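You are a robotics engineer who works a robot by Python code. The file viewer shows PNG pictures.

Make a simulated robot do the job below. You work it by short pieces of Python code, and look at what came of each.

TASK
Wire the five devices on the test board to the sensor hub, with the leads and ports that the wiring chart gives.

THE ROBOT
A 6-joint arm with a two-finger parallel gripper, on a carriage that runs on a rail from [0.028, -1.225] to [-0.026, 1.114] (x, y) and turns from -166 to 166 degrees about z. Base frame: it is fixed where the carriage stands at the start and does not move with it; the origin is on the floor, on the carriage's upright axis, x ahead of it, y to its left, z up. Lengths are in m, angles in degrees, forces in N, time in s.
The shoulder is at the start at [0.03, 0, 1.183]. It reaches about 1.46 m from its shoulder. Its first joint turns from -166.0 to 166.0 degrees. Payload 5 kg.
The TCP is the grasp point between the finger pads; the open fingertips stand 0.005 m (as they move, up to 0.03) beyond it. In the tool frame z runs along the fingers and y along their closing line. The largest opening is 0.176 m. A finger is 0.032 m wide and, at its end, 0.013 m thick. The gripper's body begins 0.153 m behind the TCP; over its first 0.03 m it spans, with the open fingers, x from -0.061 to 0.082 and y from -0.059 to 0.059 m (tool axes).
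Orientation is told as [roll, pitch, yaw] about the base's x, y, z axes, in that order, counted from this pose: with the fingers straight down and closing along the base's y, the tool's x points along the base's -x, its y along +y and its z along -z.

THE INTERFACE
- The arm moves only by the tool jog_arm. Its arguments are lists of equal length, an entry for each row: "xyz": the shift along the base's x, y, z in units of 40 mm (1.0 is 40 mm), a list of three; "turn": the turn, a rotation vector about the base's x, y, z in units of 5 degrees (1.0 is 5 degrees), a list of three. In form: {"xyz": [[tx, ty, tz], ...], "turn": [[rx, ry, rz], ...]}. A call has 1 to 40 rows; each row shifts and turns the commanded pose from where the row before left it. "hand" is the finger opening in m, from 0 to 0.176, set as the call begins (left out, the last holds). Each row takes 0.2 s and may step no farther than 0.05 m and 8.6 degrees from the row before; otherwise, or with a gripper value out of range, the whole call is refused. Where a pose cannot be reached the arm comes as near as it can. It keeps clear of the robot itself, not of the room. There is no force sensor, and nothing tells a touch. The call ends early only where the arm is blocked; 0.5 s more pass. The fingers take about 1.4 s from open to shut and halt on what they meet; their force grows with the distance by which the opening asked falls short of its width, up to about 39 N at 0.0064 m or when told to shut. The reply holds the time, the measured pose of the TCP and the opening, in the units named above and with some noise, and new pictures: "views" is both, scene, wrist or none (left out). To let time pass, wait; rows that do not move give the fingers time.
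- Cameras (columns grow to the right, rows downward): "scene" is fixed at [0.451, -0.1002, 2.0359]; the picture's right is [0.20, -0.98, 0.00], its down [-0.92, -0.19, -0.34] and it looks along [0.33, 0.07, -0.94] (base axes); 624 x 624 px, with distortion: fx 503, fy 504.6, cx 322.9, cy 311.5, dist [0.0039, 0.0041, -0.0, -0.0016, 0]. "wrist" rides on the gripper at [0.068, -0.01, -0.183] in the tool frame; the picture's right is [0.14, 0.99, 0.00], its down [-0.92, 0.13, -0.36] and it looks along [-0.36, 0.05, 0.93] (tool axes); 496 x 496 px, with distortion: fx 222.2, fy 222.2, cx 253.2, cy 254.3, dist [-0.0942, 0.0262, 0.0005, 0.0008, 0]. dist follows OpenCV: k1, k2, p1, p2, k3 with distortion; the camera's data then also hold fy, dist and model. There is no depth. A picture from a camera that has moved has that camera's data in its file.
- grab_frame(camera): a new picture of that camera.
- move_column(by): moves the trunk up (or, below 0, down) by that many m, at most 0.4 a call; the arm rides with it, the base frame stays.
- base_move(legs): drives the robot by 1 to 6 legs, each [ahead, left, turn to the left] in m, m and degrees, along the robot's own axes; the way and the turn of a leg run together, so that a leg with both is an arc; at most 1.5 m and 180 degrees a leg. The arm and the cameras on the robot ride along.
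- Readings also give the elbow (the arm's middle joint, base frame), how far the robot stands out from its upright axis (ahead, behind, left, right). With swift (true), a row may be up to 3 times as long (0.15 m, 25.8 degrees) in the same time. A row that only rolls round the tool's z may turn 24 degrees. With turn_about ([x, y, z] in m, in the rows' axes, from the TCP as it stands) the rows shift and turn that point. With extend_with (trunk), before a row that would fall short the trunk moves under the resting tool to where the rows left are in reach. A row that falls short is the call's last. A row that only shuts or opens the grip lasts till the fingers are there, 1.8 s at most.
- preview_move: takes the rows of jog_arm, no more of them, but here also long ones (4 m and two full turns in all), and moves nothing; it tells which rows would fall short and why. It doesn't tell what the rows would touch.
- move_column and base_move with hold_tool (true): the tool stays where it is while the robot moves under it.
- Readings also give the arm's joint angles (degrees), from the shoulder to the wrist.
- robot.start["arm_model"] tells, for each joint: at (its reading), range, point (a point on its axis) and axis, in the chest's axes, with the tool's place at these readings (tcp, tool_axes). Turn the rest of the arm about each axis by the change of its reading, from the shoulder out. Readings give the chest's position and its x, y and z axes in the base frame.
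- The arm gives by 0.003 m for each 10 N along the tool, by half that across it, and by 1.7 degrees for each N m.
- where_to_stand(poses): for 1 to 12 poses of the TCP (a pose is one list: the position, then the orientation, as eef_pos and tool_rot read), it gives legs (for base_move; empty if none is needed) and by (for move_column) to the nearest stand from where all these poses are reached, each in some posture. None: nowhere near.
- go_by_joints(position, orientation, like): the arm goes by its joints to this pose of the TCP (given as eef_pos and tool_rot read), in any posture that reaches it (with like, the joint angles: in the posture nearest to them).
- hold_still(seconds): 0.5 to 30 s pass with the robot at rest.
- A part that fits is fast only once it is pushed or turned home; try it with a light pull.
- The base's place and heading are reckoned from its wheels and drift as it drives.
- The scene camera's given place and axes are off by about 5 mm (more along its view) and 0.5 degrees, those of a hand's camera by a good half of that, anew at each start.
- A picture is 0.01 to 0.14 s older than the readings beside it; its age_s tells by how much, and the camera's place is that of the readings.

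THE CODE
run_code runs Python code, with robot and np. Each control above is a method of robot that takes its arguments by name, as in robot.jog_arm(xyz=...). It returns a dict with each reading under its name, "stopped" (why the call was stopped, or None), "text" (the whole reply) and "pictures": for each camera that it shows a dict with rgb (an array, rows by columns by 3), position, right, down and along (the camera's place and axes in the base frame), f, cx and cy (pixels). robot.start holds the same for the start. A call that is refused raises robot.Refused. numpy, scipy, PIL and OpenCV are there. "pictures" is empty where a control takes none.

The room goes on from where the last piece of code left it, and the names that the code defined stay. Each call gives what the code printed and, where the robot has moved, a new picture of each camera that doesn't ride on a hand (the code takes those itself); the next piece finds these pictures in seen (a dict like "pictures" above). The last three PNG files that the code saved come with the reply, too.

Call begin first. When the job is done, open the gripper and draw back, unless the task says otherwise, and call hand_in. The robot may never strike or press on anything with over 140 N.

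Request:
begin()

```text
The code runs in /workdir/runs/start0.
clock: 0.0
eef_pos: [0.579, -0.4916, 1.1731]
tool_rot: [0.0, 0.0, 0.1]
width: 0.1761
joint angles: [41.9, 26.4, 0.0, 99.4, 0.0, 54.2, -41.9]
elbow: [0.2741, -0.2184, 1.7452]
trunk travel left (down, up): [-0.15, 0.2]
robot x, y, heading: [-0.003, 0.0012, 0.3]
stands out: [0.649, 0.247, 1.347, 1.458]
chest position: [-0.0005, -0.0002, 1.1835]
chest axes: [[1.0, 0.0, 0.0], [0.0, 1.0, 0.0], [0.0, 0.0, 1.0]]
at 0 s; pictures: scene
```

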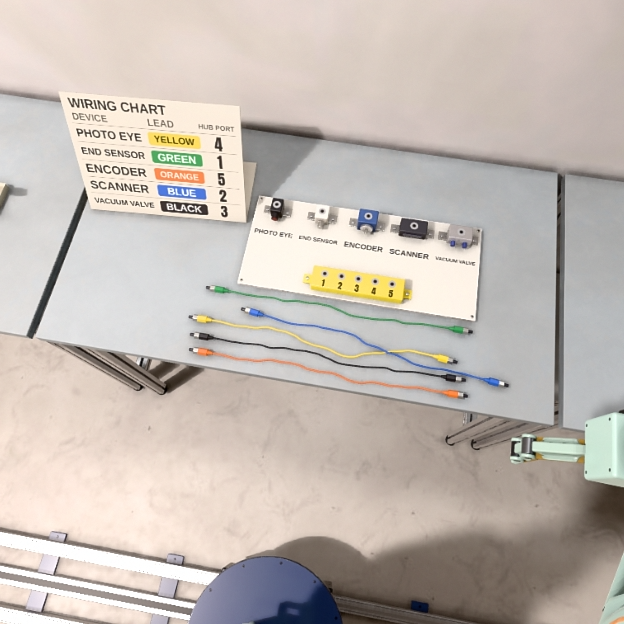

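```python
import cv2, json
from PIL import Image
print({k:v for k,v in robot.start.items() if k!='pictures'})
p=robot.start['pictures']['scene']
print({k:v for k,v in p.items() if k!='rgb'})
im=Image.fromarray(p['rgb'])
im.crop((170,170,530,420)).resize((1440,1000),Image.LANCZOS).save('a.png')
r=robot.grab_frame(camera='wrist')
print(r['text'])
w=r['pictures']['wrist']
print({k:v for k,v in w.items() if k!='rgb'})
Image.fromarray(w['rgb']).resize((992,992),Image.LANCZOS).save('b.png')
```

```text
{'stopped': None, 'text': 'clock: 0.0\neef_pos: [0.579, -0.4916, 1.1731]\ntool_rot: [0.0, 0.0, 0.1]\nwidth: 0.1761\njoint angles: [41.9, 26.4, 0.0, 99.4, 0.0, 54.2, -41.9]\nelbow: [0.2741, -0.2184, 1.7452]\ntrunk travel left (down, up): [-0.15, 0.2]\nrobot x, y, heading: [-0.003, 0.0012, 0.3]\nstands out: [0.649, 0.247, 1.347, 1.458]\nchest position: [-0.0005, -0.0002, 1.1835]\nchest axes: [[1.0, 0.0, 0.0], [0.0, 1.0, 0.0], [0.0, 0.0, 1.0]]', 'clock': 0.0, 'eef_pos': [0.579, -0.4916, 1.1731], 'tool_rot': [0.0, 0.0, 0.1], 'width': 0.1761, 'joint angles': [41.9, 26.4, 0.0, 99.4, 0.0, 54.2, -41.9], 'elbow': [0.2741, -0.2184, 1.7452], 'trunk travel left (down, up)': [-0.15, 0.2], 'robot x, y, heading': [-0.003, 0.0012, 0.3], 'stands out': [0.649, 0.247, 1.347, 1.458], 'chest position': [-0.0005, -0.0002, 1.1835], 'chest axes': [[1.0, 0.0, 0.0], [0.0, 1.0, 0.0], [0.0, 0.0, 1.0]], 'arm_model': {'at': [41.86, 26.37, 0.0, 99.43, 0.0, 54.19, -41.86], 'range': [[-164.0, 164.0], [-84.0, 118.0], [0.0, 0.0], [2.0, 147.0], [-164.0, 164.0], [-115.0, 115.0], [-172.0, 172.0]], 'point': [[0.03, 0.0, -0.178], [0.03, 0.0, 0.0], [0.0945, -0.0578, 0.1746], [0.2749, -0.2195, 0.562], [0.3855, -0.3185, 0.5104], [0.5787, -0.4916, 0.3233], [0.5787, -0.4916, 0.2533]], 'axis': [[0.0, 0.0, -1.0], [0.6673, 0.7448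, 0.0], [0.0, 0.0, 0.0], [0.6673, 0.7448, 0.0], [0.604, -0.5412, -0.585], [0.6673, 0.7448, -0.0001], [0.0, -0.0001, -1.0]], 'slides': [False, False, False, False, False, False, False], 'tcp': [0.5787, -0.4916, -0.0097], 'tool_axes': [[-1.0, -0.0001, 0.0], [-0.0001, 1.0, -0.0001], [0.0, -0.0001, -1.0]]}}
{'position': array([ 0.451 , -0.1002,  2.0359]), 'right': array([ 0.2008, -0.9796,  0.    ]), 'down': array([-0.9217, -0.1889, -0.3388]), 'along': array([ 0.3319,  0.068 , -0.9409]), 'f': 503.0, 'cx': 322.9, 'cy': 311.5, 'fy': 504.6, 'dist': array([ 0.0039,  0.0041, -0.    , -0.0016,  0.    ]), 'model': 'radial', 'age_s': 0.028}
taken
{'position': array([ 0.5107, -0.4995,  1.3562]), 'right': array([-0.1378,  0.9905, -0.0015]), 'down': array([0.9228, 0.1289, 0.3632]), 'along': array([ 0.3599,  0.0487, -0.9317]), 'f': 222.2, 'cx': 253.2, 'cy': 254.3, 'fy': 222.2, 'dist': array([-0.0942,  0.0262,  0.0005,  0.0008,  0.    ]), 'model': 'radial', 'age_s': 0.035}
at 0 s; pictures: a.png, b.png
```

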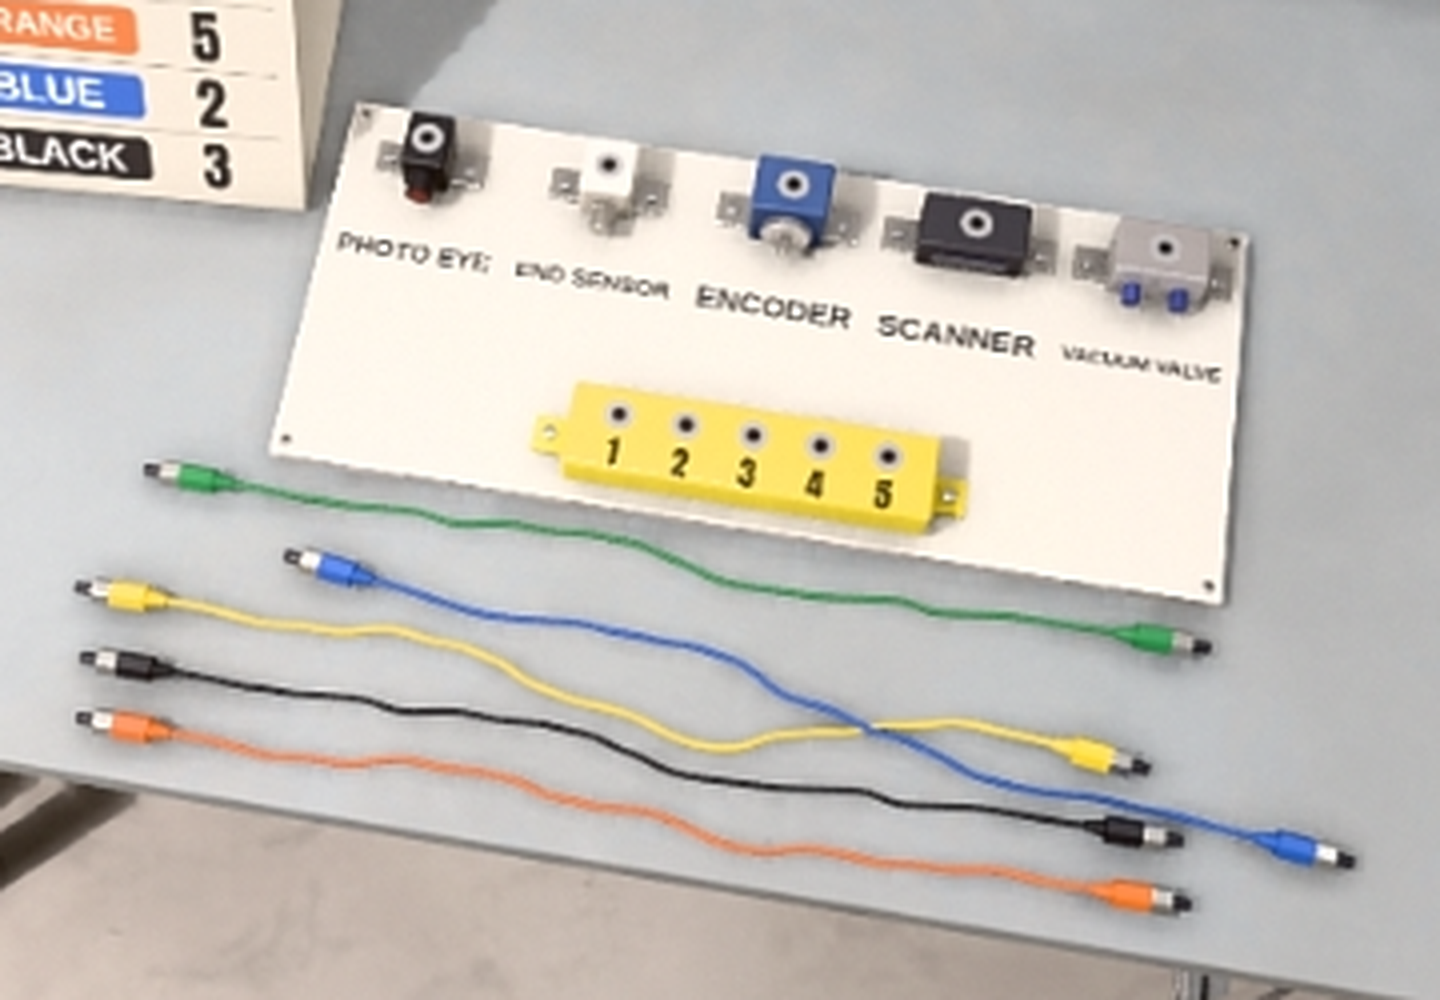

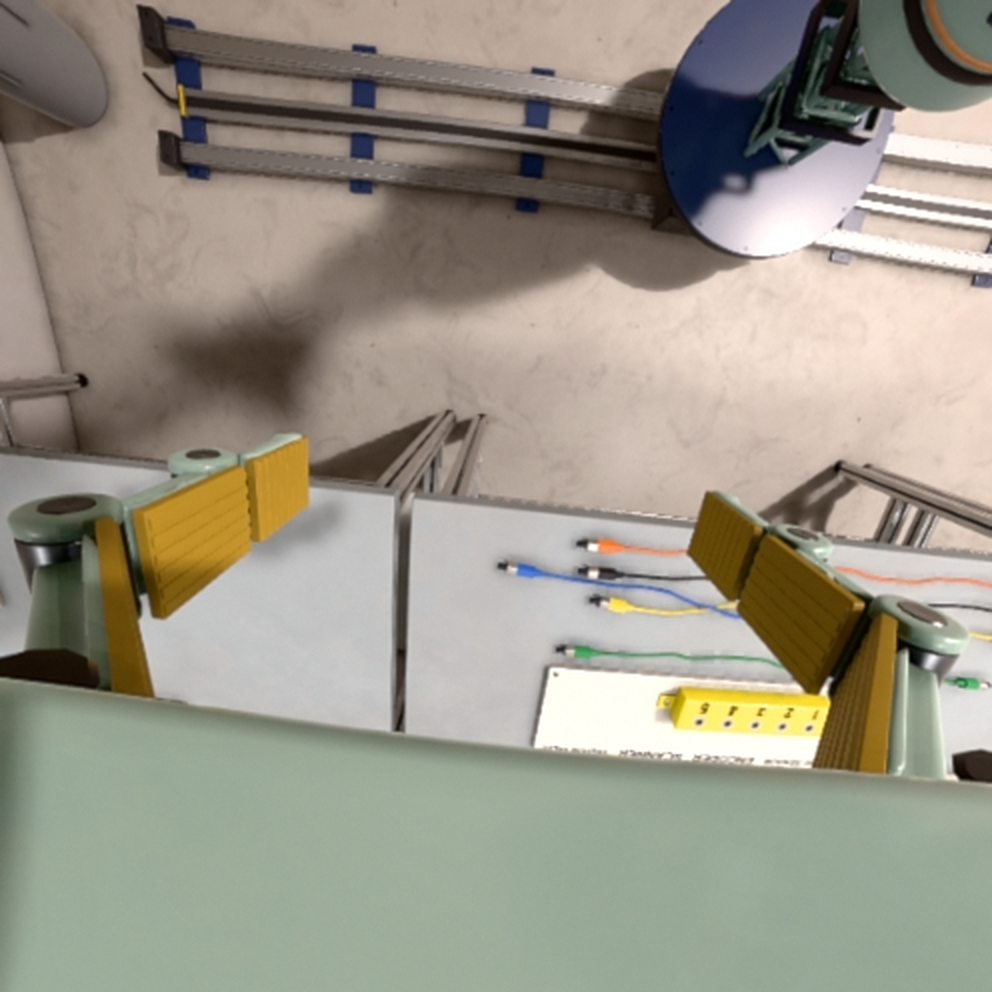

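```python
from scipy.spatial.transform import Rotation as Rot
from scipy.optimize import least_squares
import time
np.set_printoptions(precision=4,suppress=True,linewidth=150)
R0=np.diag([-1.,1,-1])
def rpy2R(r): return Rot.from_euler('xyz',r,degrees=True).as_matrix()@R0
def R2rpy(R): return Rot.from_matrix(R@R0.T).as_euler('xyz',degrees=True)
def Kmat(c): return np.array([[c['f'],0,c['cx']],[0,c['fy'],c['cy']],[0,0,1.]])
def camR(c):
    M=np.array([c['right'],c['down'],c['along']]).T
    u,s,vt=np.linalg.svd(M); return u@vt
def ray(c,uv):
    n=cv2.undistortPointsIter(np.array(uv,float).reshape(-1,1,2),Kmat(c),np.array(c['dist'],float),None,None,(3,50,1e-9)).reshape(-1,2)
    d=np.c_[n,np.ones(len(n))]@camR(c).T
    d/=np.linalg.norm(d,axis=1)[:,None]
    return d if np.ndim(uv)>1 else d[0]
def proj(c,P):
    P=np.array(P,float); q=(P.reshape(-1,3)-c['position'])@camR(c)
    x=q[:,0]/q[:,2];y=q[:,1]/q[:,2];k1,k2,p1,p2,k3=c['dist'];r2=x*x+y*y
    g=1+k1*r2+k2*r2*r2+k3*r2**3
    xd=x*g+2*p1*x*y+p2*(r2+2*x*x);yd=y*g+p1*(r2+2*y*y)+2*p2*x*y
    o=np.c_[c['f']*xd+c['cx'],c['fy']*yd+c['cy']]
    return o if P.ndim>1 else o[0]
def onz(c,uv,z):
    d=ray(c,uv); t=(z-c['position'][2])/d[...,2]
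    return c['position']+d*np.array(t)[...,None]
def tri(obs):
    A=np.zeros((3,3));b=np.zeros(3)
    for c,uv in obs:
        d=ray(c,uv);M=np.eye(3)-np.outer(d,d);A+=M;b+=M@c['position']
    P=np.linalg.solve(A,b)
    return P,[np.round(proj(c,P)-uv,1) for c,uv in obs]
S0=p;W0=w
def sc(u,v): return np.array([170+(u+.5)/4-.5,170+(v+.5)/4-.5])
def wc(u,v): return np.array([(u+.5)/2-.5,(v+.5)/2-.5])
for n,a,b in [('port5',(888,456),(699,722)),('port3',(753,435),(755,724)),('port1',(619,413),(809,728)),('screw',(1209,586),(556,675)),('blue',(1294,847),(526,571)),('green',(1153,638),(582,652)),('orange',(1130,896),(607,546))]:
    print(n,tri([(S0,sc(*a)),(W0,wc(*b))]))
print(robot.start['arm_model'])
```

```text
port5 (array([ 0.9543, -0.1697,  0.9115]), [array([ 0.9, -1. ]), array([ 0.7, -1. ])])
port3 (array([ 0.9517, -0.0866,  0.9105]), [array([ 0.8, -0.9]), array([ 0.6, -0.9])])
port1 (array([ 0.9497, -0.004 ,  0.9121]), [array([ 0.9, -1.2]), array([ 0.7, -1.1])])
screw (array([ 0.9196, -0.375 ,  0.8853]), [array([ 0.7, -0.6]), array([ 0.5, -0.6])])
blue (array([ 0.7703, -0.44  ,  0.8807]), [array([ 0.3, -0.3]), array([ 0.3, -0.3])])
green (array([ 0.882 , -0.3463,  0.879 ]), [array([ 0.6, -0.5]), array([ 0.4, -0.5])])
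orange (array([ 0.723 , -0.3497,  0.8811]), [array([ 0.3, -0.5]), array([ 0.3, -0.5])])
{'at': [41.86, 26.37, 0.0, 99.43, 0.0, 54.19, -41.86], 'range': [[-164.0, 164.0], [-84.0, 118.0], [0.0, 0.0], [2.0, 147.0], [-164.0, 164.0], [-115.0, 115.0], [-172.0, 172.0]], 'point': [[0.03, 0.0, -0.178], [0.03, 0.0, 0.0], [0.0945, -0.0578, 0.1746], [0.2749, -0.2195, 0.562], [0.3855, -0.3185, 0.5104], [0.5787, -0.4916, 0.3233], [0.5787, -0.4916, 0.2533]], 'axis': [[0.0, 0.0, -1.0], [0.6673, 0.7448, 0.0], [0.0, 0.0, 0.0], [0.6673, 0.7448, 0.0], [0.604, -0.5412, -0.585], [0.6673, 0.7448, -0.0001], [0.0, -0.0001, -1.0]], 'slides': [False, False, False, False, False, False, False], 'tcp': [0.5787, -0.4916, -0.0097], 'tool_axes': [[-1.0, -0.0001, 0.0], [-0.0001, 1.0, -0.0001], [0.0, -0.0001, -1.0]]}
at 0 s; pictures: none, as the robot has not moved
```

```python
ST={'P':np.array(robot.start['eef_pos']),'R':rpy2R([0,0,0]),'last':robot.start}
def rows_to(P0,Ra,P1,Rb,step=0.035,astep=7.0,minrows=1):
    rv=Rot.from_matrix(Rb@Ra.T).as_rotvec(degrees=True); d=np.array(P1)-P0
    n=max(minrows,int(np.ceil(np.linalg.norm(d)/step-1e-9)),int(np.ceil(np.linalg.norm(rv)/astep-1e-9)))
    return [(d/n/0.04).tolist()]*n,[(rv/n/5).tolist()]*n
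def jog(xyz,turn,hand=None,views=None,**kw):
    r=None
    for i in range(0,len(xyz),40):
        a=dict(xyz=xyz[i:i+40],turn=turn[i:i+40],**kw)
        if hand is not None: a['hand']=hand
        if views and i+40>=len(xyz): a['views']=views
        r=robot.jog_arm(**a); ST['last']=r
        if r['stopped']:
            print('STOPPED:',r['stopped']); ST['P']=np.array(r['eef_pos']);ST['R']=rpy2R(r['tool_rot']); raise RuntimeError(r['text'])
        for x,t in zip(xyz[i:i+40],turn[i:i+40]):
            ST['P']=ST['P']+np.array(x)*0.04; ST['R']=Rot.from_rotvec(np.array(t)*5,degrees=True).as_matrix()@ST['R']
    return r
def move(P=None,R=None,hand=None,step=0.035,astep=7.0,views=None,minrows=1,**kw):
    P=ST['P'] if P is None else np.array(P,float); R=ST['R'] if R is None else R
    x,t=rows_to(ST['P'],ST['R'],P,R,step,astep,minrows)
    return jog(x,t,hand,views,**kw)
def stat(r=None):
    r=r or ST['last']
    e=np.array(r['eef_pos'])-ST['P']; er=Rot.from_matrix(rpy2R(r['tool_rot'])@ST['R'].T).as_rotvec(degrees=True)
    print('t',r['clock'],'pos',r['eef_pos'],'rot',r['tool_rot'],'w',r['width'],'err mm',np.round(e*1000,1),'deg',np.round(er,2),'q',r['joint angles'],'chest',r['chest position'])
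def wrist():
    r=robot.grab_frame(camera='wrist'); return r['pictures']['wrist']
def scene():
    r=robot.grab_frame(camera='scene'); return r['pictures']['scene']
def show(c,name,box=None,s=2):
    im=Image.fromarray(c['rgb'] if isinstance(c,dict) else c)
    if box is not None: im=im.crop(tuple(int(b) for b in box))
    im.resize((int(im.width*s),int(im.height*s)),Image.BICUBIC).save(name)
r=move([0.78,-0.15,1.10],rpy2R([0,0,0]),views='wrist');print(r['text']);stat()
W1=r['pictures']['wrist'];show(W1,'a.png')
r=robot.grab_frame(camera='wrist');print(r.keys())
```

```text
clock: 2.9
eef_pos: [0.7786, -0.1487, 1.1006]
tool_rot: [-0.6, 0.3, -0.1]
width: 0.1761
joint angles: [11.0, 32.0, 0.0, 99.3, -0.7, 49.0, -10.5]
elbow: [0.403, -0.0736, 1.7129]
joints allow a turn about the tool's z of: [180.0, -160.0]
trunk travel left (down, up): [-0.15, 0.2]
robot x, y, heading: [-0.003, 0.0012, 0.3]
stands out: [0.844, 0.247, 1.348, 1.458]
chest position: [-0.0007, -0.0003, 1.1835]
chest axes: [[1.0, -0.0001, 0.0002], [0.0001, 1.0, 0.0001], [-0.0002, -0.0001, 1.0]]
t 2.9 pos [0.7786, -0.1487, 1.1006] rot [-0.6, 0.3, -0.1] w 0.1761 err mm [-1.4  1.3  0.6] deg [-0.6  0.3 -0.1] q [11.0, 32.0, 0.0, 99.3, -0.7, 49.0, -10.5] chest [-0.0007, -0.0003, 1.1835]
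dict_keys(['stopped', 'text', 'taken', 'pictures'])
at 3 s; pictures: scene, a.png
```

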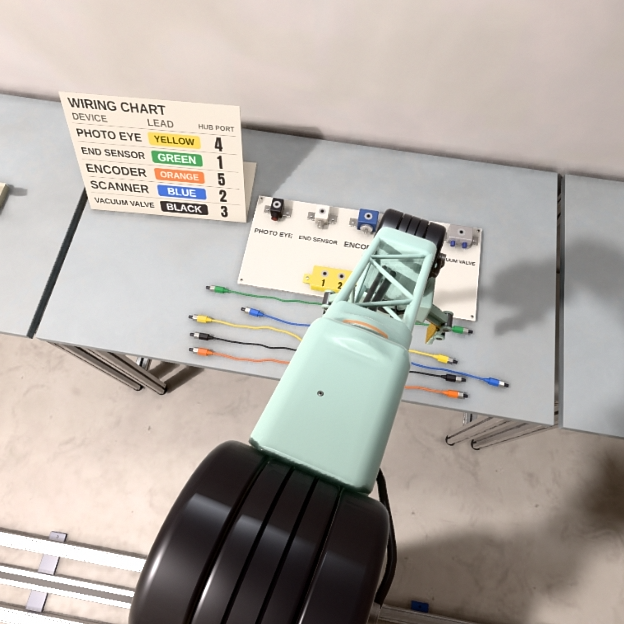

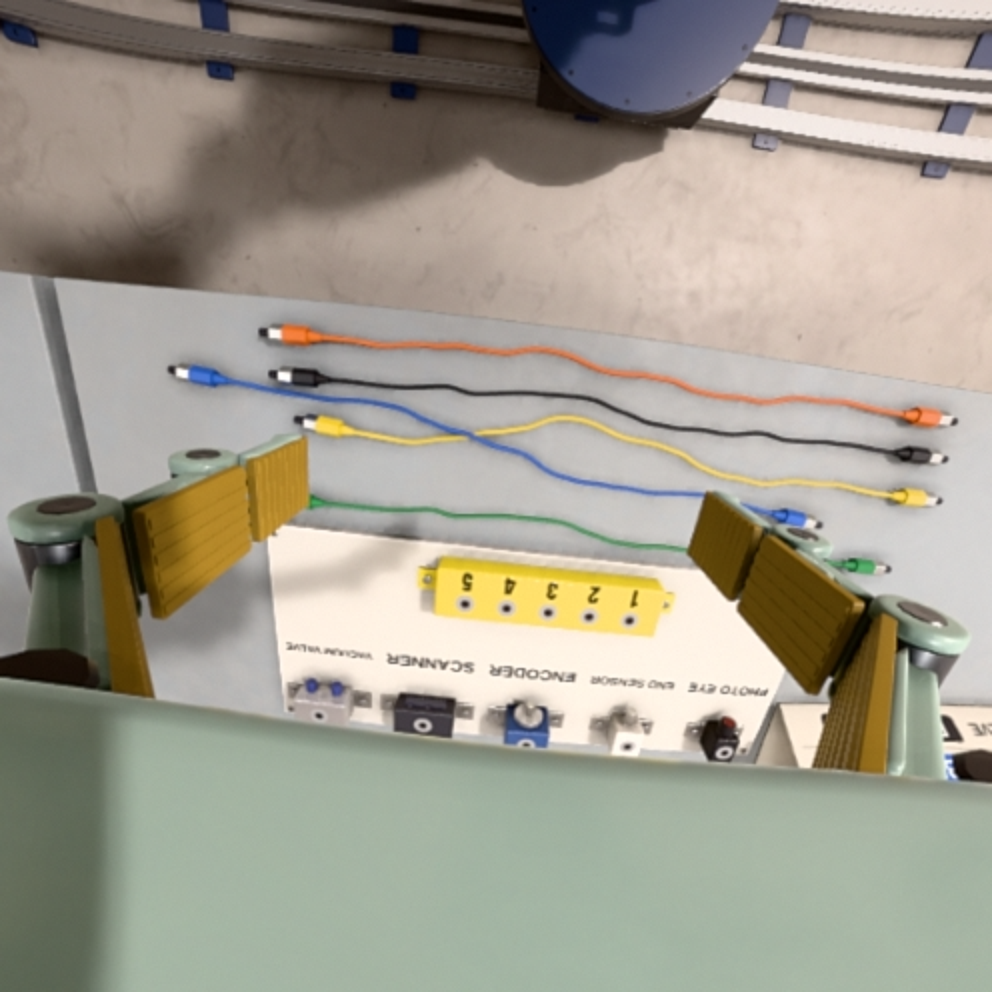

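```python
def settle(t=0.5):
    r=robot.hold_still(seconds=t); ST['last']=r; return r
VIEWS=[]
def snap(n=1):
    cs=[wrist() for i in range(n)]
    c=dict(cs[0]); c['rgb']=np.mean([k['rgb'] for k in cs],0).round().astype(np.uint8)
    for k in ['position','right','down','along']: c[k]=np.mean([q[k] for q in cs],0)
    c['all']=[(q['position'],camR(q)) for q in cs]
    c['cmdP']=ST['P'].copy();c['cmdR']=ST['R'].copy();c['read']={k:v for k,v in ST['last'].items() if k not in('pictures','text')}
    return c
move([1.03,-0.087,0.99],rpy2R([0,0,0]));stat();settle();stat();settle();stat()
c=snap(4);VIEWS.append(c)
for P,R in c['all']: print(P,Rot.from_matrix(R@camR(c).T).as_rotvec(degrees=True))
show(c,'a.png',(130,150,390,380),5)
move(hand=0.02,minrows=8);stat()
c=snap(2);Wf20=c;show(c,'b.png',(0,100,496,420),3)
```

```text
t 5.2 pos [1.0301, -0.0866, 0.9905] rot [-0.1, 0.7, 0.0] w 0.1761 err mm [0.1 0.4 0.5] deg [-0.1  0.7  0. ] q [4.9, 57.0, 0.0, 60.3, -0.2, 63.4, -4.8] chest [-0.0009, -0.0002, 1.1835]
t 5.7 pos [1.0299, -0.087, 0.9905] rot [0.0, 0.0, 0.0] w 0.1761 err mm [-0.1  0.   0.5] deg [0. 0. 0.] q [4.9, 56.5, 0.0, 61.4, 0.0, 62.1, -4.9] chest [-0.0005, -0.0002, 1.1835]
t 6.2 pos [1.0299, -0.087, 0.9905] rot [0.0, 0.0, 0.0] w 0.1761 err mm [-0.1  0.   0.5] deg [0. 0. 0.] q [5.0, 56.5, 0.0, 61.4, 0.0, 62.1, -5.0] chest [-0.0005, -0.0002, 1.1835]
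[ 0.9616 -0.0958  1.1733] [0. 0. 0.]
[ 0.9616 -0.0958  1.1733] [0. 0. 0.]
[ 0.9616 -0.0958  1.1733] [0. 0. 0.]
[ 0.9616 -0.0958  1.1733] [0. 0. 0.]
t 9.1 pos [1.0299, -0.087, 0.9905] rot [0.0, 0.0, 0.0] w 0.0198 err mm [-0.1  0.   0.5] deg [0. 0. 0.] q [4.9, 56.5, 0.0, 61.4, 0.0, 62.1, -4.9] chest [-0.0005, -0.0002, 1.1835]
at 9 s; pictures: scene, a.png, b.png
```

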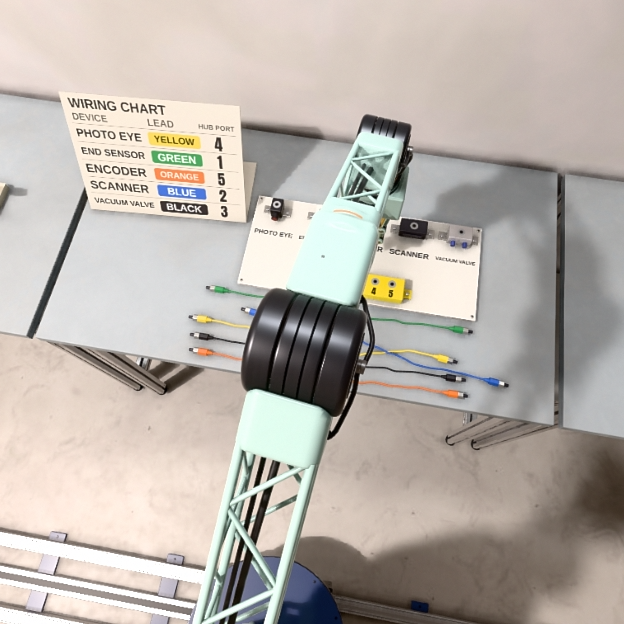

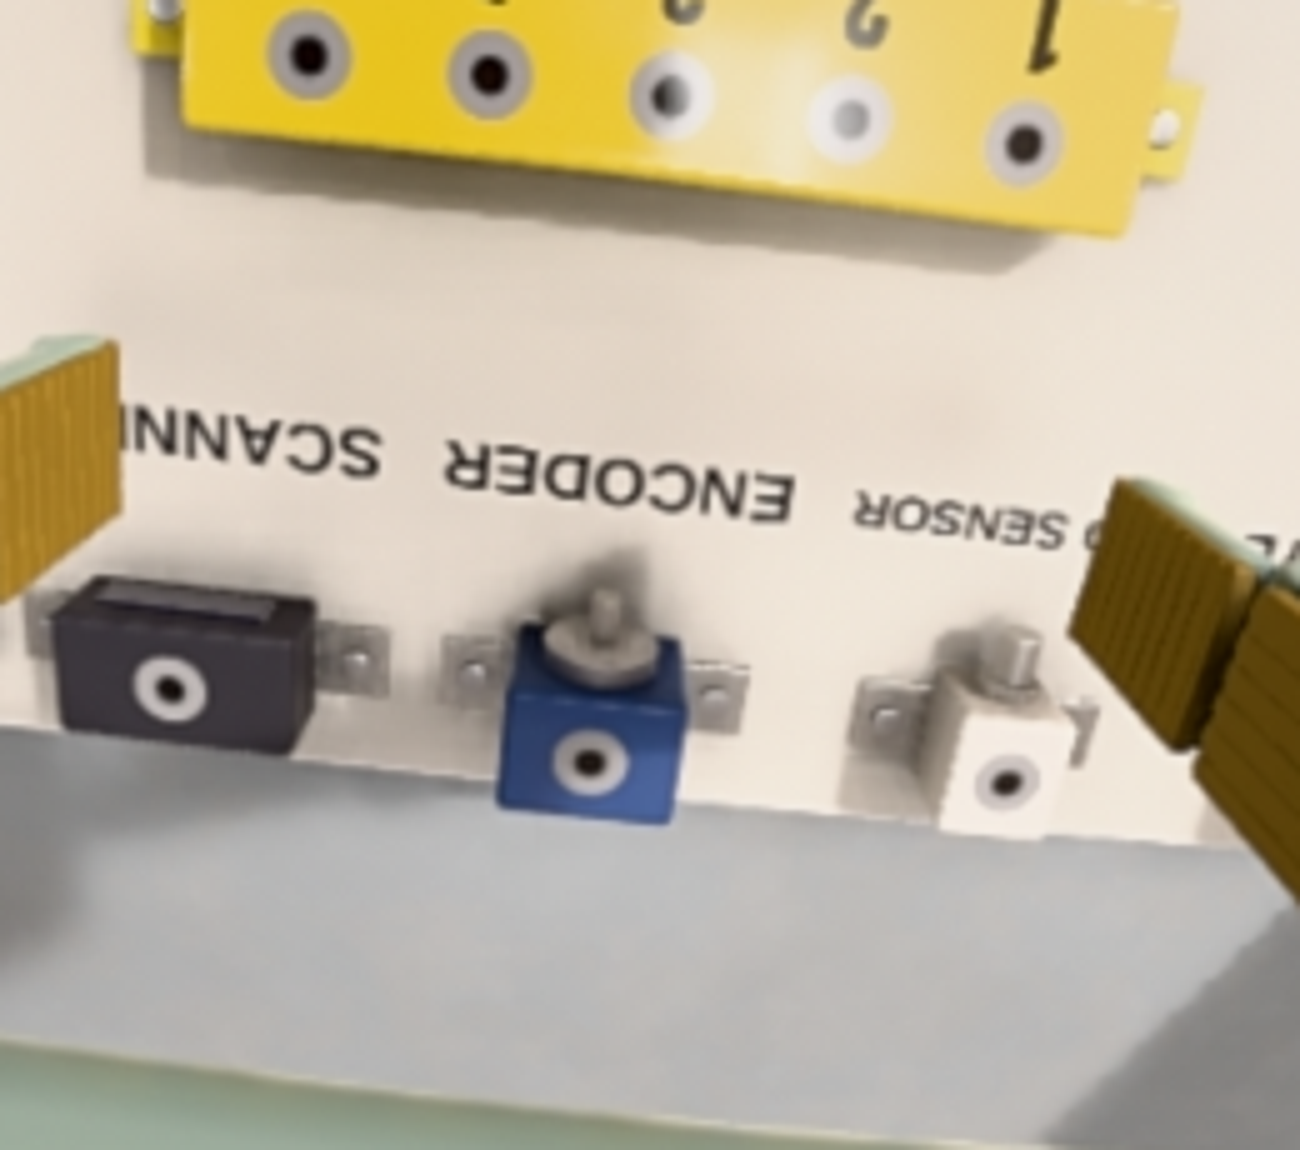

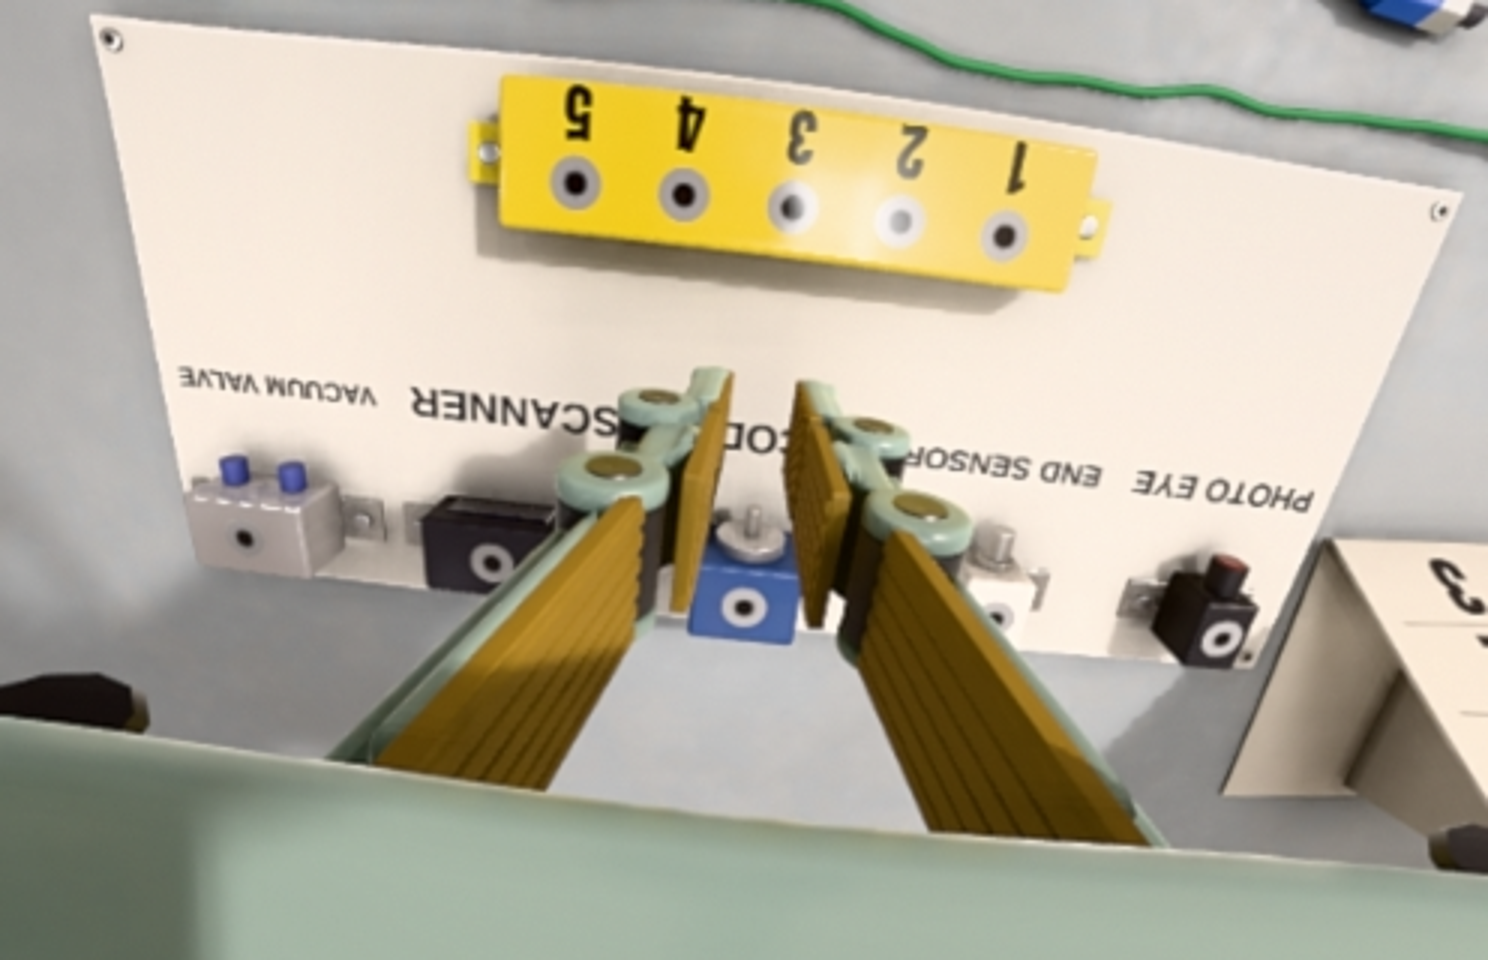

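```python
def Rtool(yaw,tilt):
    # fingers point to heading yaw, tilted from straight down by tilt; camera on the lower side for tilt>0
    return Rot.from_euler('z',yaw,degrees=True).as_matrix()@rpy2R([0,-tilt,0])
def look(P,R,n=3,hand=None):
    move(P,R,hand=hand);settle(0.7);stat();c=snap(n);return c
poses=[([1.06,-0.22,1.01],Rtool(0,0)),([1.06,0.03,1.01],Rtool(0,0)),([1.03,0.0,1.01],Rtool(0,30)),([1.03,-0.2,1.01],Rtool(0,30)),([0.93,-0.09,1.0],Rtool(0,45)),
([1.02,-0.12,1.02],Rtool(45,25)),([1.02,-0.10,1.02],Rtool(90,25)),([1.02,-0.08,1.02],Rtool(90,-15)),([1.02,-0.08,1.02],Rtool(0,-15)),([1.02,-0.1,1.02],Rtool(-80,-10)),([1.02,-0.12,1.02],Rtool(-90,20))]
for P,R in poses:
    VIEWS.append(look(P,R,hand=0.10))
def sheet(cs,name,cols=3,box=(0,60,496,400),s=1):
    ims=[Image.fromarray(c['rgb'] if isinstance(c,dict) else c).crop(box) for c in cs]
    w,h=ims[0].size;w=int(w*s);h=int(h*s);rows=(len(ims)+cols-1)//cols
    S=Image.new('RGB',(w*cols,h*rows))
    for i,m in enumerate(ims): S.paste(m.resize((w,h),Image.BICUBIC),(i%cols*w,i//cols*h))
    S.save(name)
sheet(VIEWS,'a.png')
```

```text
t 11.3 pos [1.0609, -0.2192, 1.0124] rot [0.3, -0.1, 0.2] w 0.0998 err mm [0.9 0.8 2.4] deg [ 0.3 -0.1  0.2] q [12.1, 61.6, 0.0, 47.0, 0.3, 71.3, -12.4] chest [-0.0005, -0.0002, 1.1835]
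t 14.0 pos [1.0609, 0.0308, 1.0092] rot [0.2, -0.2, 0.1] w 0.0998 err mm [ 0.9  0.8 -0.8] deg [ 0.2 -0.2  0.1] q [-1.6, 58.7, 0.0, 53.9, 0.3, 67.2, 1.4] chest [-0.0005, -0.0002, 1.1835]
t 16.2 pos [1.0307, 0.0003, 1.0102] rot [0.4, -30.0, 0.0] w 0.0998 err mm [0.7 0.3 0.2] deg [ 0.35 -0.    0.2 ] q [0.1, 44.2, 0.0, 93.6, 1.5, 12.3, -1.6] chest [-0.0005, -0.0002, 1.1835]
t 18.6 pos [1.0301, -0.1987, 1.0107] rot [0.1, -29.8, 0.1] w 0.0998 err mm [0.1 1.3 0.7] deg [0.09 0.2  0.15] q [13.4, 45.8, 0.0, 89.8, 24.3, 16.5, -35.2] chest [-0.0005, -0.0002, 1.1835]
t 22.1 pos [0.9324, -0.0916, 1.0016] rot [0.5, -44.6, 0.0] w 0.0998 err mm [ 2.4 -1.6  1.6] deg [0.35 0.4  0.35] q [8.0, 39.8, 0.0, 117.3, 163.7, 22.2, -170.6] chest [-0.0005, -0.0002, 1.1835]
t 25.4 pos [1.0211, -0.1205, 1.0201] rot [0.7, -24.9, 44.8] w 0.0998 err mm [ 1.1 -0.5  0.1] deg [0.38 0.52 0.1 ] q [13.9, 49.3, 0.0, 78.2, 31.6, 44.3, -80.3] chest [-0.0005, -0.0002, 1.1835]
t 28.1 pos [1.0211, -0.1012, 1.0202] rot [0.2, -24.6, 90.1] w 0.0998 err mm [ 1.1 -1.2  0.2] deg [-0.4   0.18  0.18] q [13.6, 58.4, 0.0, 57.0, 25.0, 72.6, -113.0] chest [-0.0005, -0.0002, 1.1835]
t 30.6 pos [1.0205, -0.081, 1.0199] rot [0.6, 15.4, 90.0] w 0.0998 err mm [ 0.5 -1.  -0.1] deg [-0.4   0.58 -0.16] q [-0.4, 54.8, 0.0, 63.0, -17.0, 63.9, -81.8] chest [-0.0005, -0.0002, 1.1835]
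t 34.3 pos [1.0216, -0.0803, 1.02] rot [0.4, 15.4, 0.0] w 0.0998 err mm [ 1.6 -0.3  0. ] deg [ 0.39  0.4  -0.1 ] q [4.4, 66.4, 0.0, 36.3, -0.8, 92.7, -4.3] chest [-0.0005, -0.0002, 1.1835]
t 37.9 pos [1.0208, -0.1012, 1.0214] rot [0.5, 10.1, -79.8] w 0.0998 err mm [ 0.8 -1.2  1.4] deg [ 0.18 -0.47  0.11] q [9.1, 56.4, 0.0, 58.5, 10.5, 68.4, 66.7] chest [-0.0005, -0.0002, 1.1835]
t 40.2 pos [1.0213, -0.12, 1.0205] rot [0.7, -19.7, -89.6] w 0.0998 err mm [1.3 0.  0.5] deg [ 0.3  -0.66  0.64] q [0.5, 54.4, 0.0, 64.8, -22.3, 61.7, 99.9] chest [-0.0005, -0.0002, 1.1835]
at 40 s; pictures: scene, a.png
```

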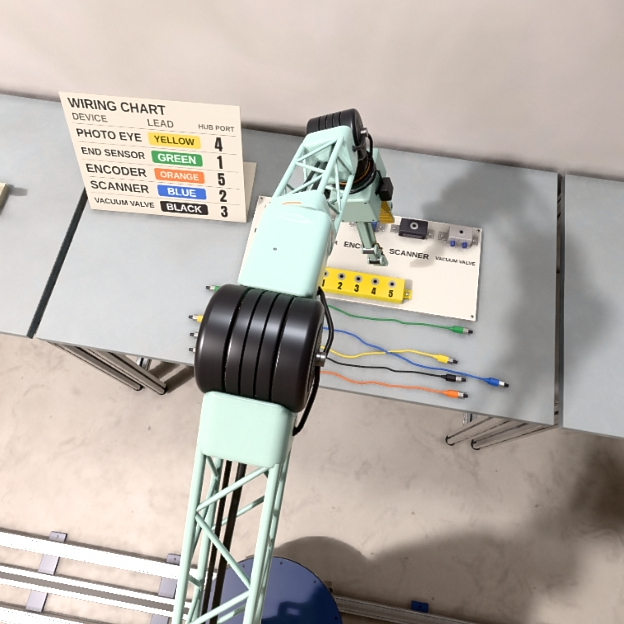

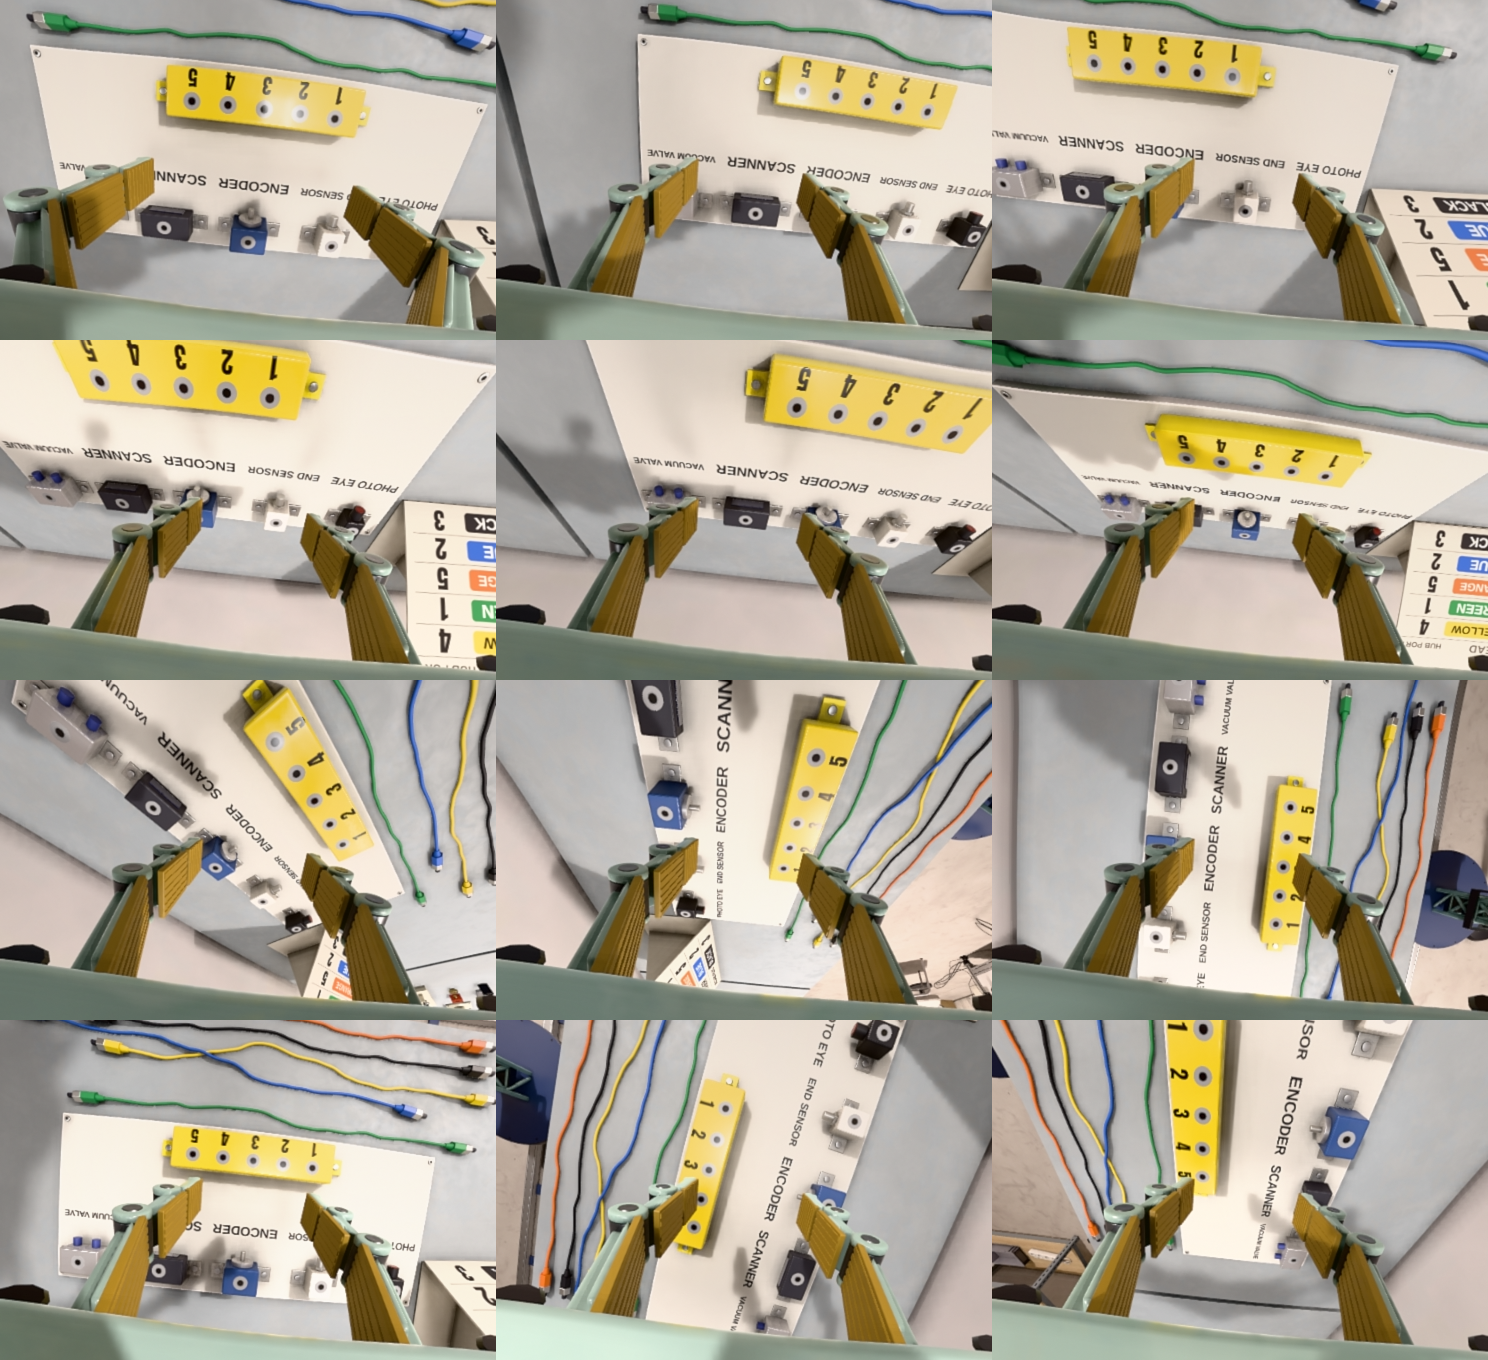

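```python
from scipy import ndimage as ndi
SO={}
for n,uv in zip(['h1','h2','h3','h4','h5'],[(619,413),(686,424),(753,435),(820,445),(888,456)]): SO[n]=onz(S0,sc(*uv),0.911)
for n,a,b in [('eye',(428,137),(1222,638)),('end',(609,164),(997,618)),('enc',(793,184),(744,607)),('scan',(977,222),(492,564)),('valve',(1165,247),(245,538))]:
    SO[n]=tri([(S0,sc(*a)),(Wf20,np.array([(b[0]+.5)/3-.5,100+(b[1]+.5)/3-.5]))])[0]
print(SO)
def rectify(c,P,half=0.016,res=0.00025,ex=(1,0,0),ey=(0,1,0)):
    g=np.arange(-half,half+1e-9,res);X,Y=np.meshgrid(g,g)
    pts=P+X[...,None]*np.array(ex)+Y[...,None]*np.array(ey)
    uv=proj(c,pts.reshape(-1,3)).reshape(len(g),len(g),2).astype(np.float32)
    return cv2.remap(c['rgb'],uv[...,0],uv[...,1],cv2.INTER_CUBIC),g
def findsock(c,P,search=0.006):
    uv0=proj(c,P)
    if not(8<uv0[0]<c['rgb'].shape[1]-8 and 8<uv0[1]<c['rgb'].shape[0]-8): return None
    if (P-c['position'])@c['along']<0.03: return None
    im,g=rectify(c,P,0.02);G=im.astype(float).mean(2)
    t=np.arange(-32,33)*0.00025;rr=np.hypot(*np.meshgrid(t,t))
    T=np.clip((rr-0.0045)/0.002+.5,0,1).astype(np.float32);M=(rr<0.0075).astype(np.float32)
    T0=(T-(T*M).sum()/M.sum())*M
    num=cv2.filter2D(G,-1,T0.astype(float));m1=cv2.filter2D(G,-1,M.astype(float));m2=cv2.filter2D(G*G,-1,M.astype(float))
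    ncc=num/np.sqrt(np.maximum(m2-m1*m1/M.sum(),1e-6)*(T0**2).sum())
    X,Y=np.meshgrid(g,g);sc_=np.where(np.hypot(X,Y)<search,num*(ncc>0.7),-1e9)
    i,j=np.unravel_index(sc_.argmax(),sc_.shape)
    dx=0.5*(num[i,j-1]-num[i,j+1])/(num[i,j-1]-2*num[i,j]+num[i,j+1]);dy=0.5*(num[i-1,j]-num[i+1,j])/(num[i-1,j]-2*num[i,j]+num[i+1,j])
    if not(abs(dx)<1 and abs(dy)<1) or ncc[i,j]<0.8: return None
    Q=P+np.array([g[j]+dx*0.00025,g[i]+dy*0.00025,0])
    return proj(c,Q),Q,ncc[i,j],num[i,j]/(T0**2).sum()
tiles=[]
OBS=[]
for k,c in enumerate(VIEWS):
    row=[]
    for n in SO:
        f=findsock(c,SO[n],0.009)
        im,g=rectify(c,f[1] if f else SO[n],0.014)
        im=im.copy()
        if f and f[3]>60: OBS.append((k,n,f[0]));cv2.circle(im,(56,56),2,(255,0,0),-1)
        row.append(im)
    tiles.append(np.hstack(row))
Image.fromarray(np.vstack(tiles)).save('a.png');print(len(OBS))
```

```text
{'h1': array([ 0.9465, -0.0023,  0.911 ]), 'h2': array([ 0.9476, -0.0438,  0.911 ]), 'h3': array([ 0.9486, -0.0852,  0.911 ]), 'h4': array([ 0.9503, -0.1262,  0.911 ]), 'h5': array([ 0.9515, -0.1679,  0.911 ]), 'eye': array([1.1189, 0.1576, 0.9081]), 'end': array([1.1198, 0.0385, 0.9116]), 'enc': array([ 1.0714, -0.0832,  1.0037]), 'scan': array([ 1.1282, -0.1985,  0.9057]), 'valve': array([ 1.1326, -0.3178,  0.9074])}
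46
at 40 s; pictures: a.png
```

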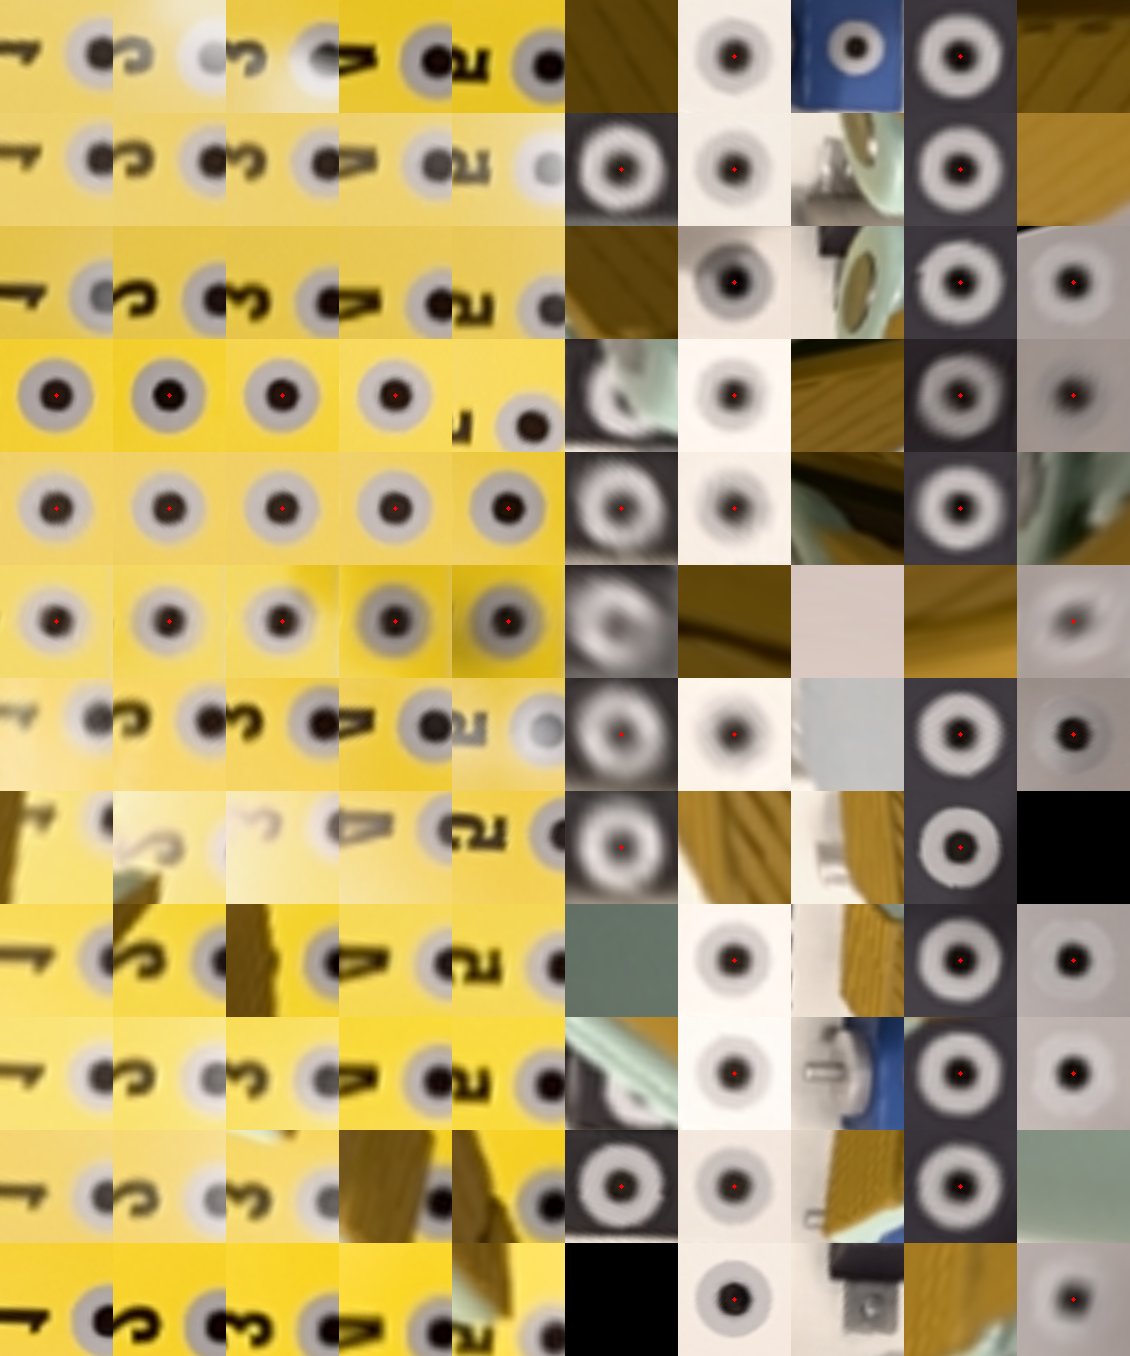

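```python
for n in ['h1','h2','h3','h4','h5']: SO[n]=SO[n]+[0.011,0,-0.005]
SO['enc']=onz(Wf20,np.array([(744+.5)/3-.5,100+(607+.5)/3-.5]),0.918)
def detect_all(search):
    global OBS
    OBS=[];tiles=[]
    for k,c0 in enumerate(VIEWS):
        c=fix(c0);row=[]
        for n in SO:
            f=findsock(c,SO[n],search)
            im,g=rectify(c,SO[n],0.014);im=im.copy()
            if f and f[3]>60: OBS.append((k,n,f[0]));cv2.circle(im,(56,56),2,(255,0,0),-1)
            row.append(im)
        tiles.append(np.hstack(row))
    Image.fromarray(np.vstack(tiles)).save('a.png');print(len(OBS))
HE=np.zeros(6)
def fix(c,he=None,d=None):
    he=HE if he is None else he
    R=camR(c);o=dict(c)
    R2=R@Rot.from_rotvec(he[3:6]).as_matrix();o['position']=c['position']+R@he[:3]
    if d is not None:
        R2=Rot.from_rotvec(d[3:]).as_matrix()@R2;o['position']=o['position']+d[:3]
    o['right'],o['down'],o['along']=R2.T
    return o
def ba(free=False):
    names=list(SO)
    def unpack(x): return x[:6],{n:x[6+3*i:9+3*i] for i,n in enumerate(names)},x[36:].reshape(-1,6)
    def res(x):
        he,S,D=unpack(x);cs=[fix(c,he,D[k] if free else None) for k,c in enumerate(VIEWS)]
        r=[(proj(cs[k],S[n])-uv)/0.15 for k,n,uv in OBS]
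        return np.r_[np.ravel(r),he[:3]/0.004,he[3:]/0.008,(D/np.array([.0004]*3+[.001]*3)).ravel()]
    x0=np.r_[HE,np.ravel([SO[n] for n in names]),np.zeros(6*len(VIEWS) if free else 0)]
    s=least_squares(res,x0,loss='soft_l1',x_scale=0.001);he,S,D=unpack(s.x)
    e=s.fun[:2*len(OBS)].reshape(-1,2)*0.15
    print('rms px',np.sqrt((e**2).mean()),'he',he[:3]*1000,np.degrees(he[3:]))
    for k in range(len(VIEWS)):
        m=[i for i,o in enumerate(OBS) if o[0]==k];print(k,len(m),e[m].mean(0).round(2),e[m].std(0).round(2),(D[k]*([1000]*3+[57.3]*3)).round(2) if free else '')
    return he,S
detect_all(0.009)
HE,SO=ba()
detect_all(0.004)
HE,SO=ba()
for n in SO: print(n,SO[n])
he2,SO2=ba(True)
for n in SO: print(n,SO2[n])
```

```text
94
rms px 0.4547159661914291 he [1.8375 1.4115 2.074 ] [ 0.0938 -0.2629 -0.0468]
0 7 [ 0.65 -0.49] [0.21 0.15] 
1 7 [-0.35  0.08] [0.17 0.14] 
2 8 [ 0.01 -0.55] [0.09 0.07] 
3 8 [0.03 0.29] [0.22 0.29] 
4 8 [ 0.3  -0.17] [0.19 0.26] 
5 6 [-0.93  0.45] [0.49 0.34] 
6 9 [-0.3  -1.03] [0.17 0.37] 
7 8 [-0.2   0.05] [0.24 0.06] 
8 8 [0.07 0.33] [0.14 0.12] 
9 9 [0.08 0.18] [0.26 0.21] 
10 8 [-0.04 -0.12] [0.12 0.08] 
11 8 [0.35 0.26] [0.33 0.08] 
94
rms px 0.4570107499617075 he [1.8485 1.3973 2.0769] [ 0.0932 -0.2667 -0.0385]
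0 7 [ 0.67 -0.49] [0.21 0.15] 
1 7 [-0.35  0.07] [0.18 0.14] 
2 8 [ 0.02 -0.52] [0.09 0.07] 
3 8 [0.04 0.3 ] [0.19 0.32] 
4 8 [ 0.3  -0.21] [0.18 0.29] 
5 6 [-1.12  0.31] [0.27 0.13] 
6 9 [-0.3  -1.02] [0.17 0.41] 
7 8 [-0.21  0.04] [0.24 0.07] 
8 8 [0.07 0.34] [0.14 0.12] 
9 9 [0.09 0.19] [0.26 0.21] 
10 8 [-0.03 -0.12] [0.12 0.09] 
11 8 [0.34 0.25] [0.32 0.08] 
h1 [0.9591 0.0013 0.9011]
h2 [ 0.9599 -0.0405  0.9011]
h3 [ 0.9609 -0.0824  0.9009]
h4 [ 0.9619 -0.1243  0.9009]
h5 [ 0.9628 -0.1663  0.9008]
eye [1.1253 0.1589 0.9067]
end [1.1287 0.0408 0.9059]
enc [ 1.1311 -0.0785  0.9151]
scan [ 1.1336 -0.1981  0.9026]
valve [ 1.1355 -0.3158  0.9079]
rms px 0.05664072212791214 he [1.4308 2.7831 2.0332] [ 0.3144 -0.1883 -0.0097]
0 7 [ 0.05 -0.01] [0.16 0.03] [-0.44  0.65 -0.22  0.03  0.05 -0.  ]
1 7 [-0.01  0.01] [0.04 0.07] [-0.06 -0.67  0.19  0.01 -0.02 -0.02]
2 8 [ 0.   -0.01] [0.04 0.04] [-0.4  -0.05 -0.14  0.    0.04 -0.01]
3 8 [0.01 0.01] [0.04 0.05] [-0.11  0.27  0.77 -0.01 -0.01  0.05]
4 8 [0.   0.01] [0.04 0.06] [-0.14  0.21  0.02 -0.01  0.    0.01]
5 6 [-0.01  0.01] [0.05 0.01] [ 1.01 -1.1   0.19 -0.03 -0.06 -0.02]
6 9 [ 0.   -0.01] [0.04 0.02] [-0.09 -1.03 -0.56 -0.05  0.02  0.  ]
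7 8 [-0.  0.] [0.04 0.06] [ 0.23 -0.06  0.68  0.01  0.   -0.08]
8 8 [0.   0.01] [0.02 0.02] [-0.06  0.33 -0.21  0.03  0.   -0.01]
9 9 [0. 0.] [0.03 0.04] [ 0.24  0.12 -0.36 -0.   -0.02  0.02]
10 8 [-0.01 -0.01] [0.08 0.03] [-0.03  0.17 -0.4   0.03  0.01  0.  ]
11 8 [0.01 0.  ] [0.05 0.07] [ 0.35 -0.07  0.62 -0.   -0.02  0.  ]
h1 [0.9592 0.0013 0.9019]
h2 [ 0.9601 -0.0405  0.9018]
h3 [ 0.9611 -0.0824  0.9018]
h4 [ 0.962  -0.1242  0.9019]
h5 [ 0.9629 -0.166   0.9019]
eye [1.1262 0.1607 0.9056]
end [1.1289 0.041  0.9057]
enc [ 1.1315 -0.0786  0.9157]
scan [ 1.134  -0.1981  0.902 ]
valve [ 1.1364 -0.3173  0.9062]
at 40 s; pictures: a.png
```

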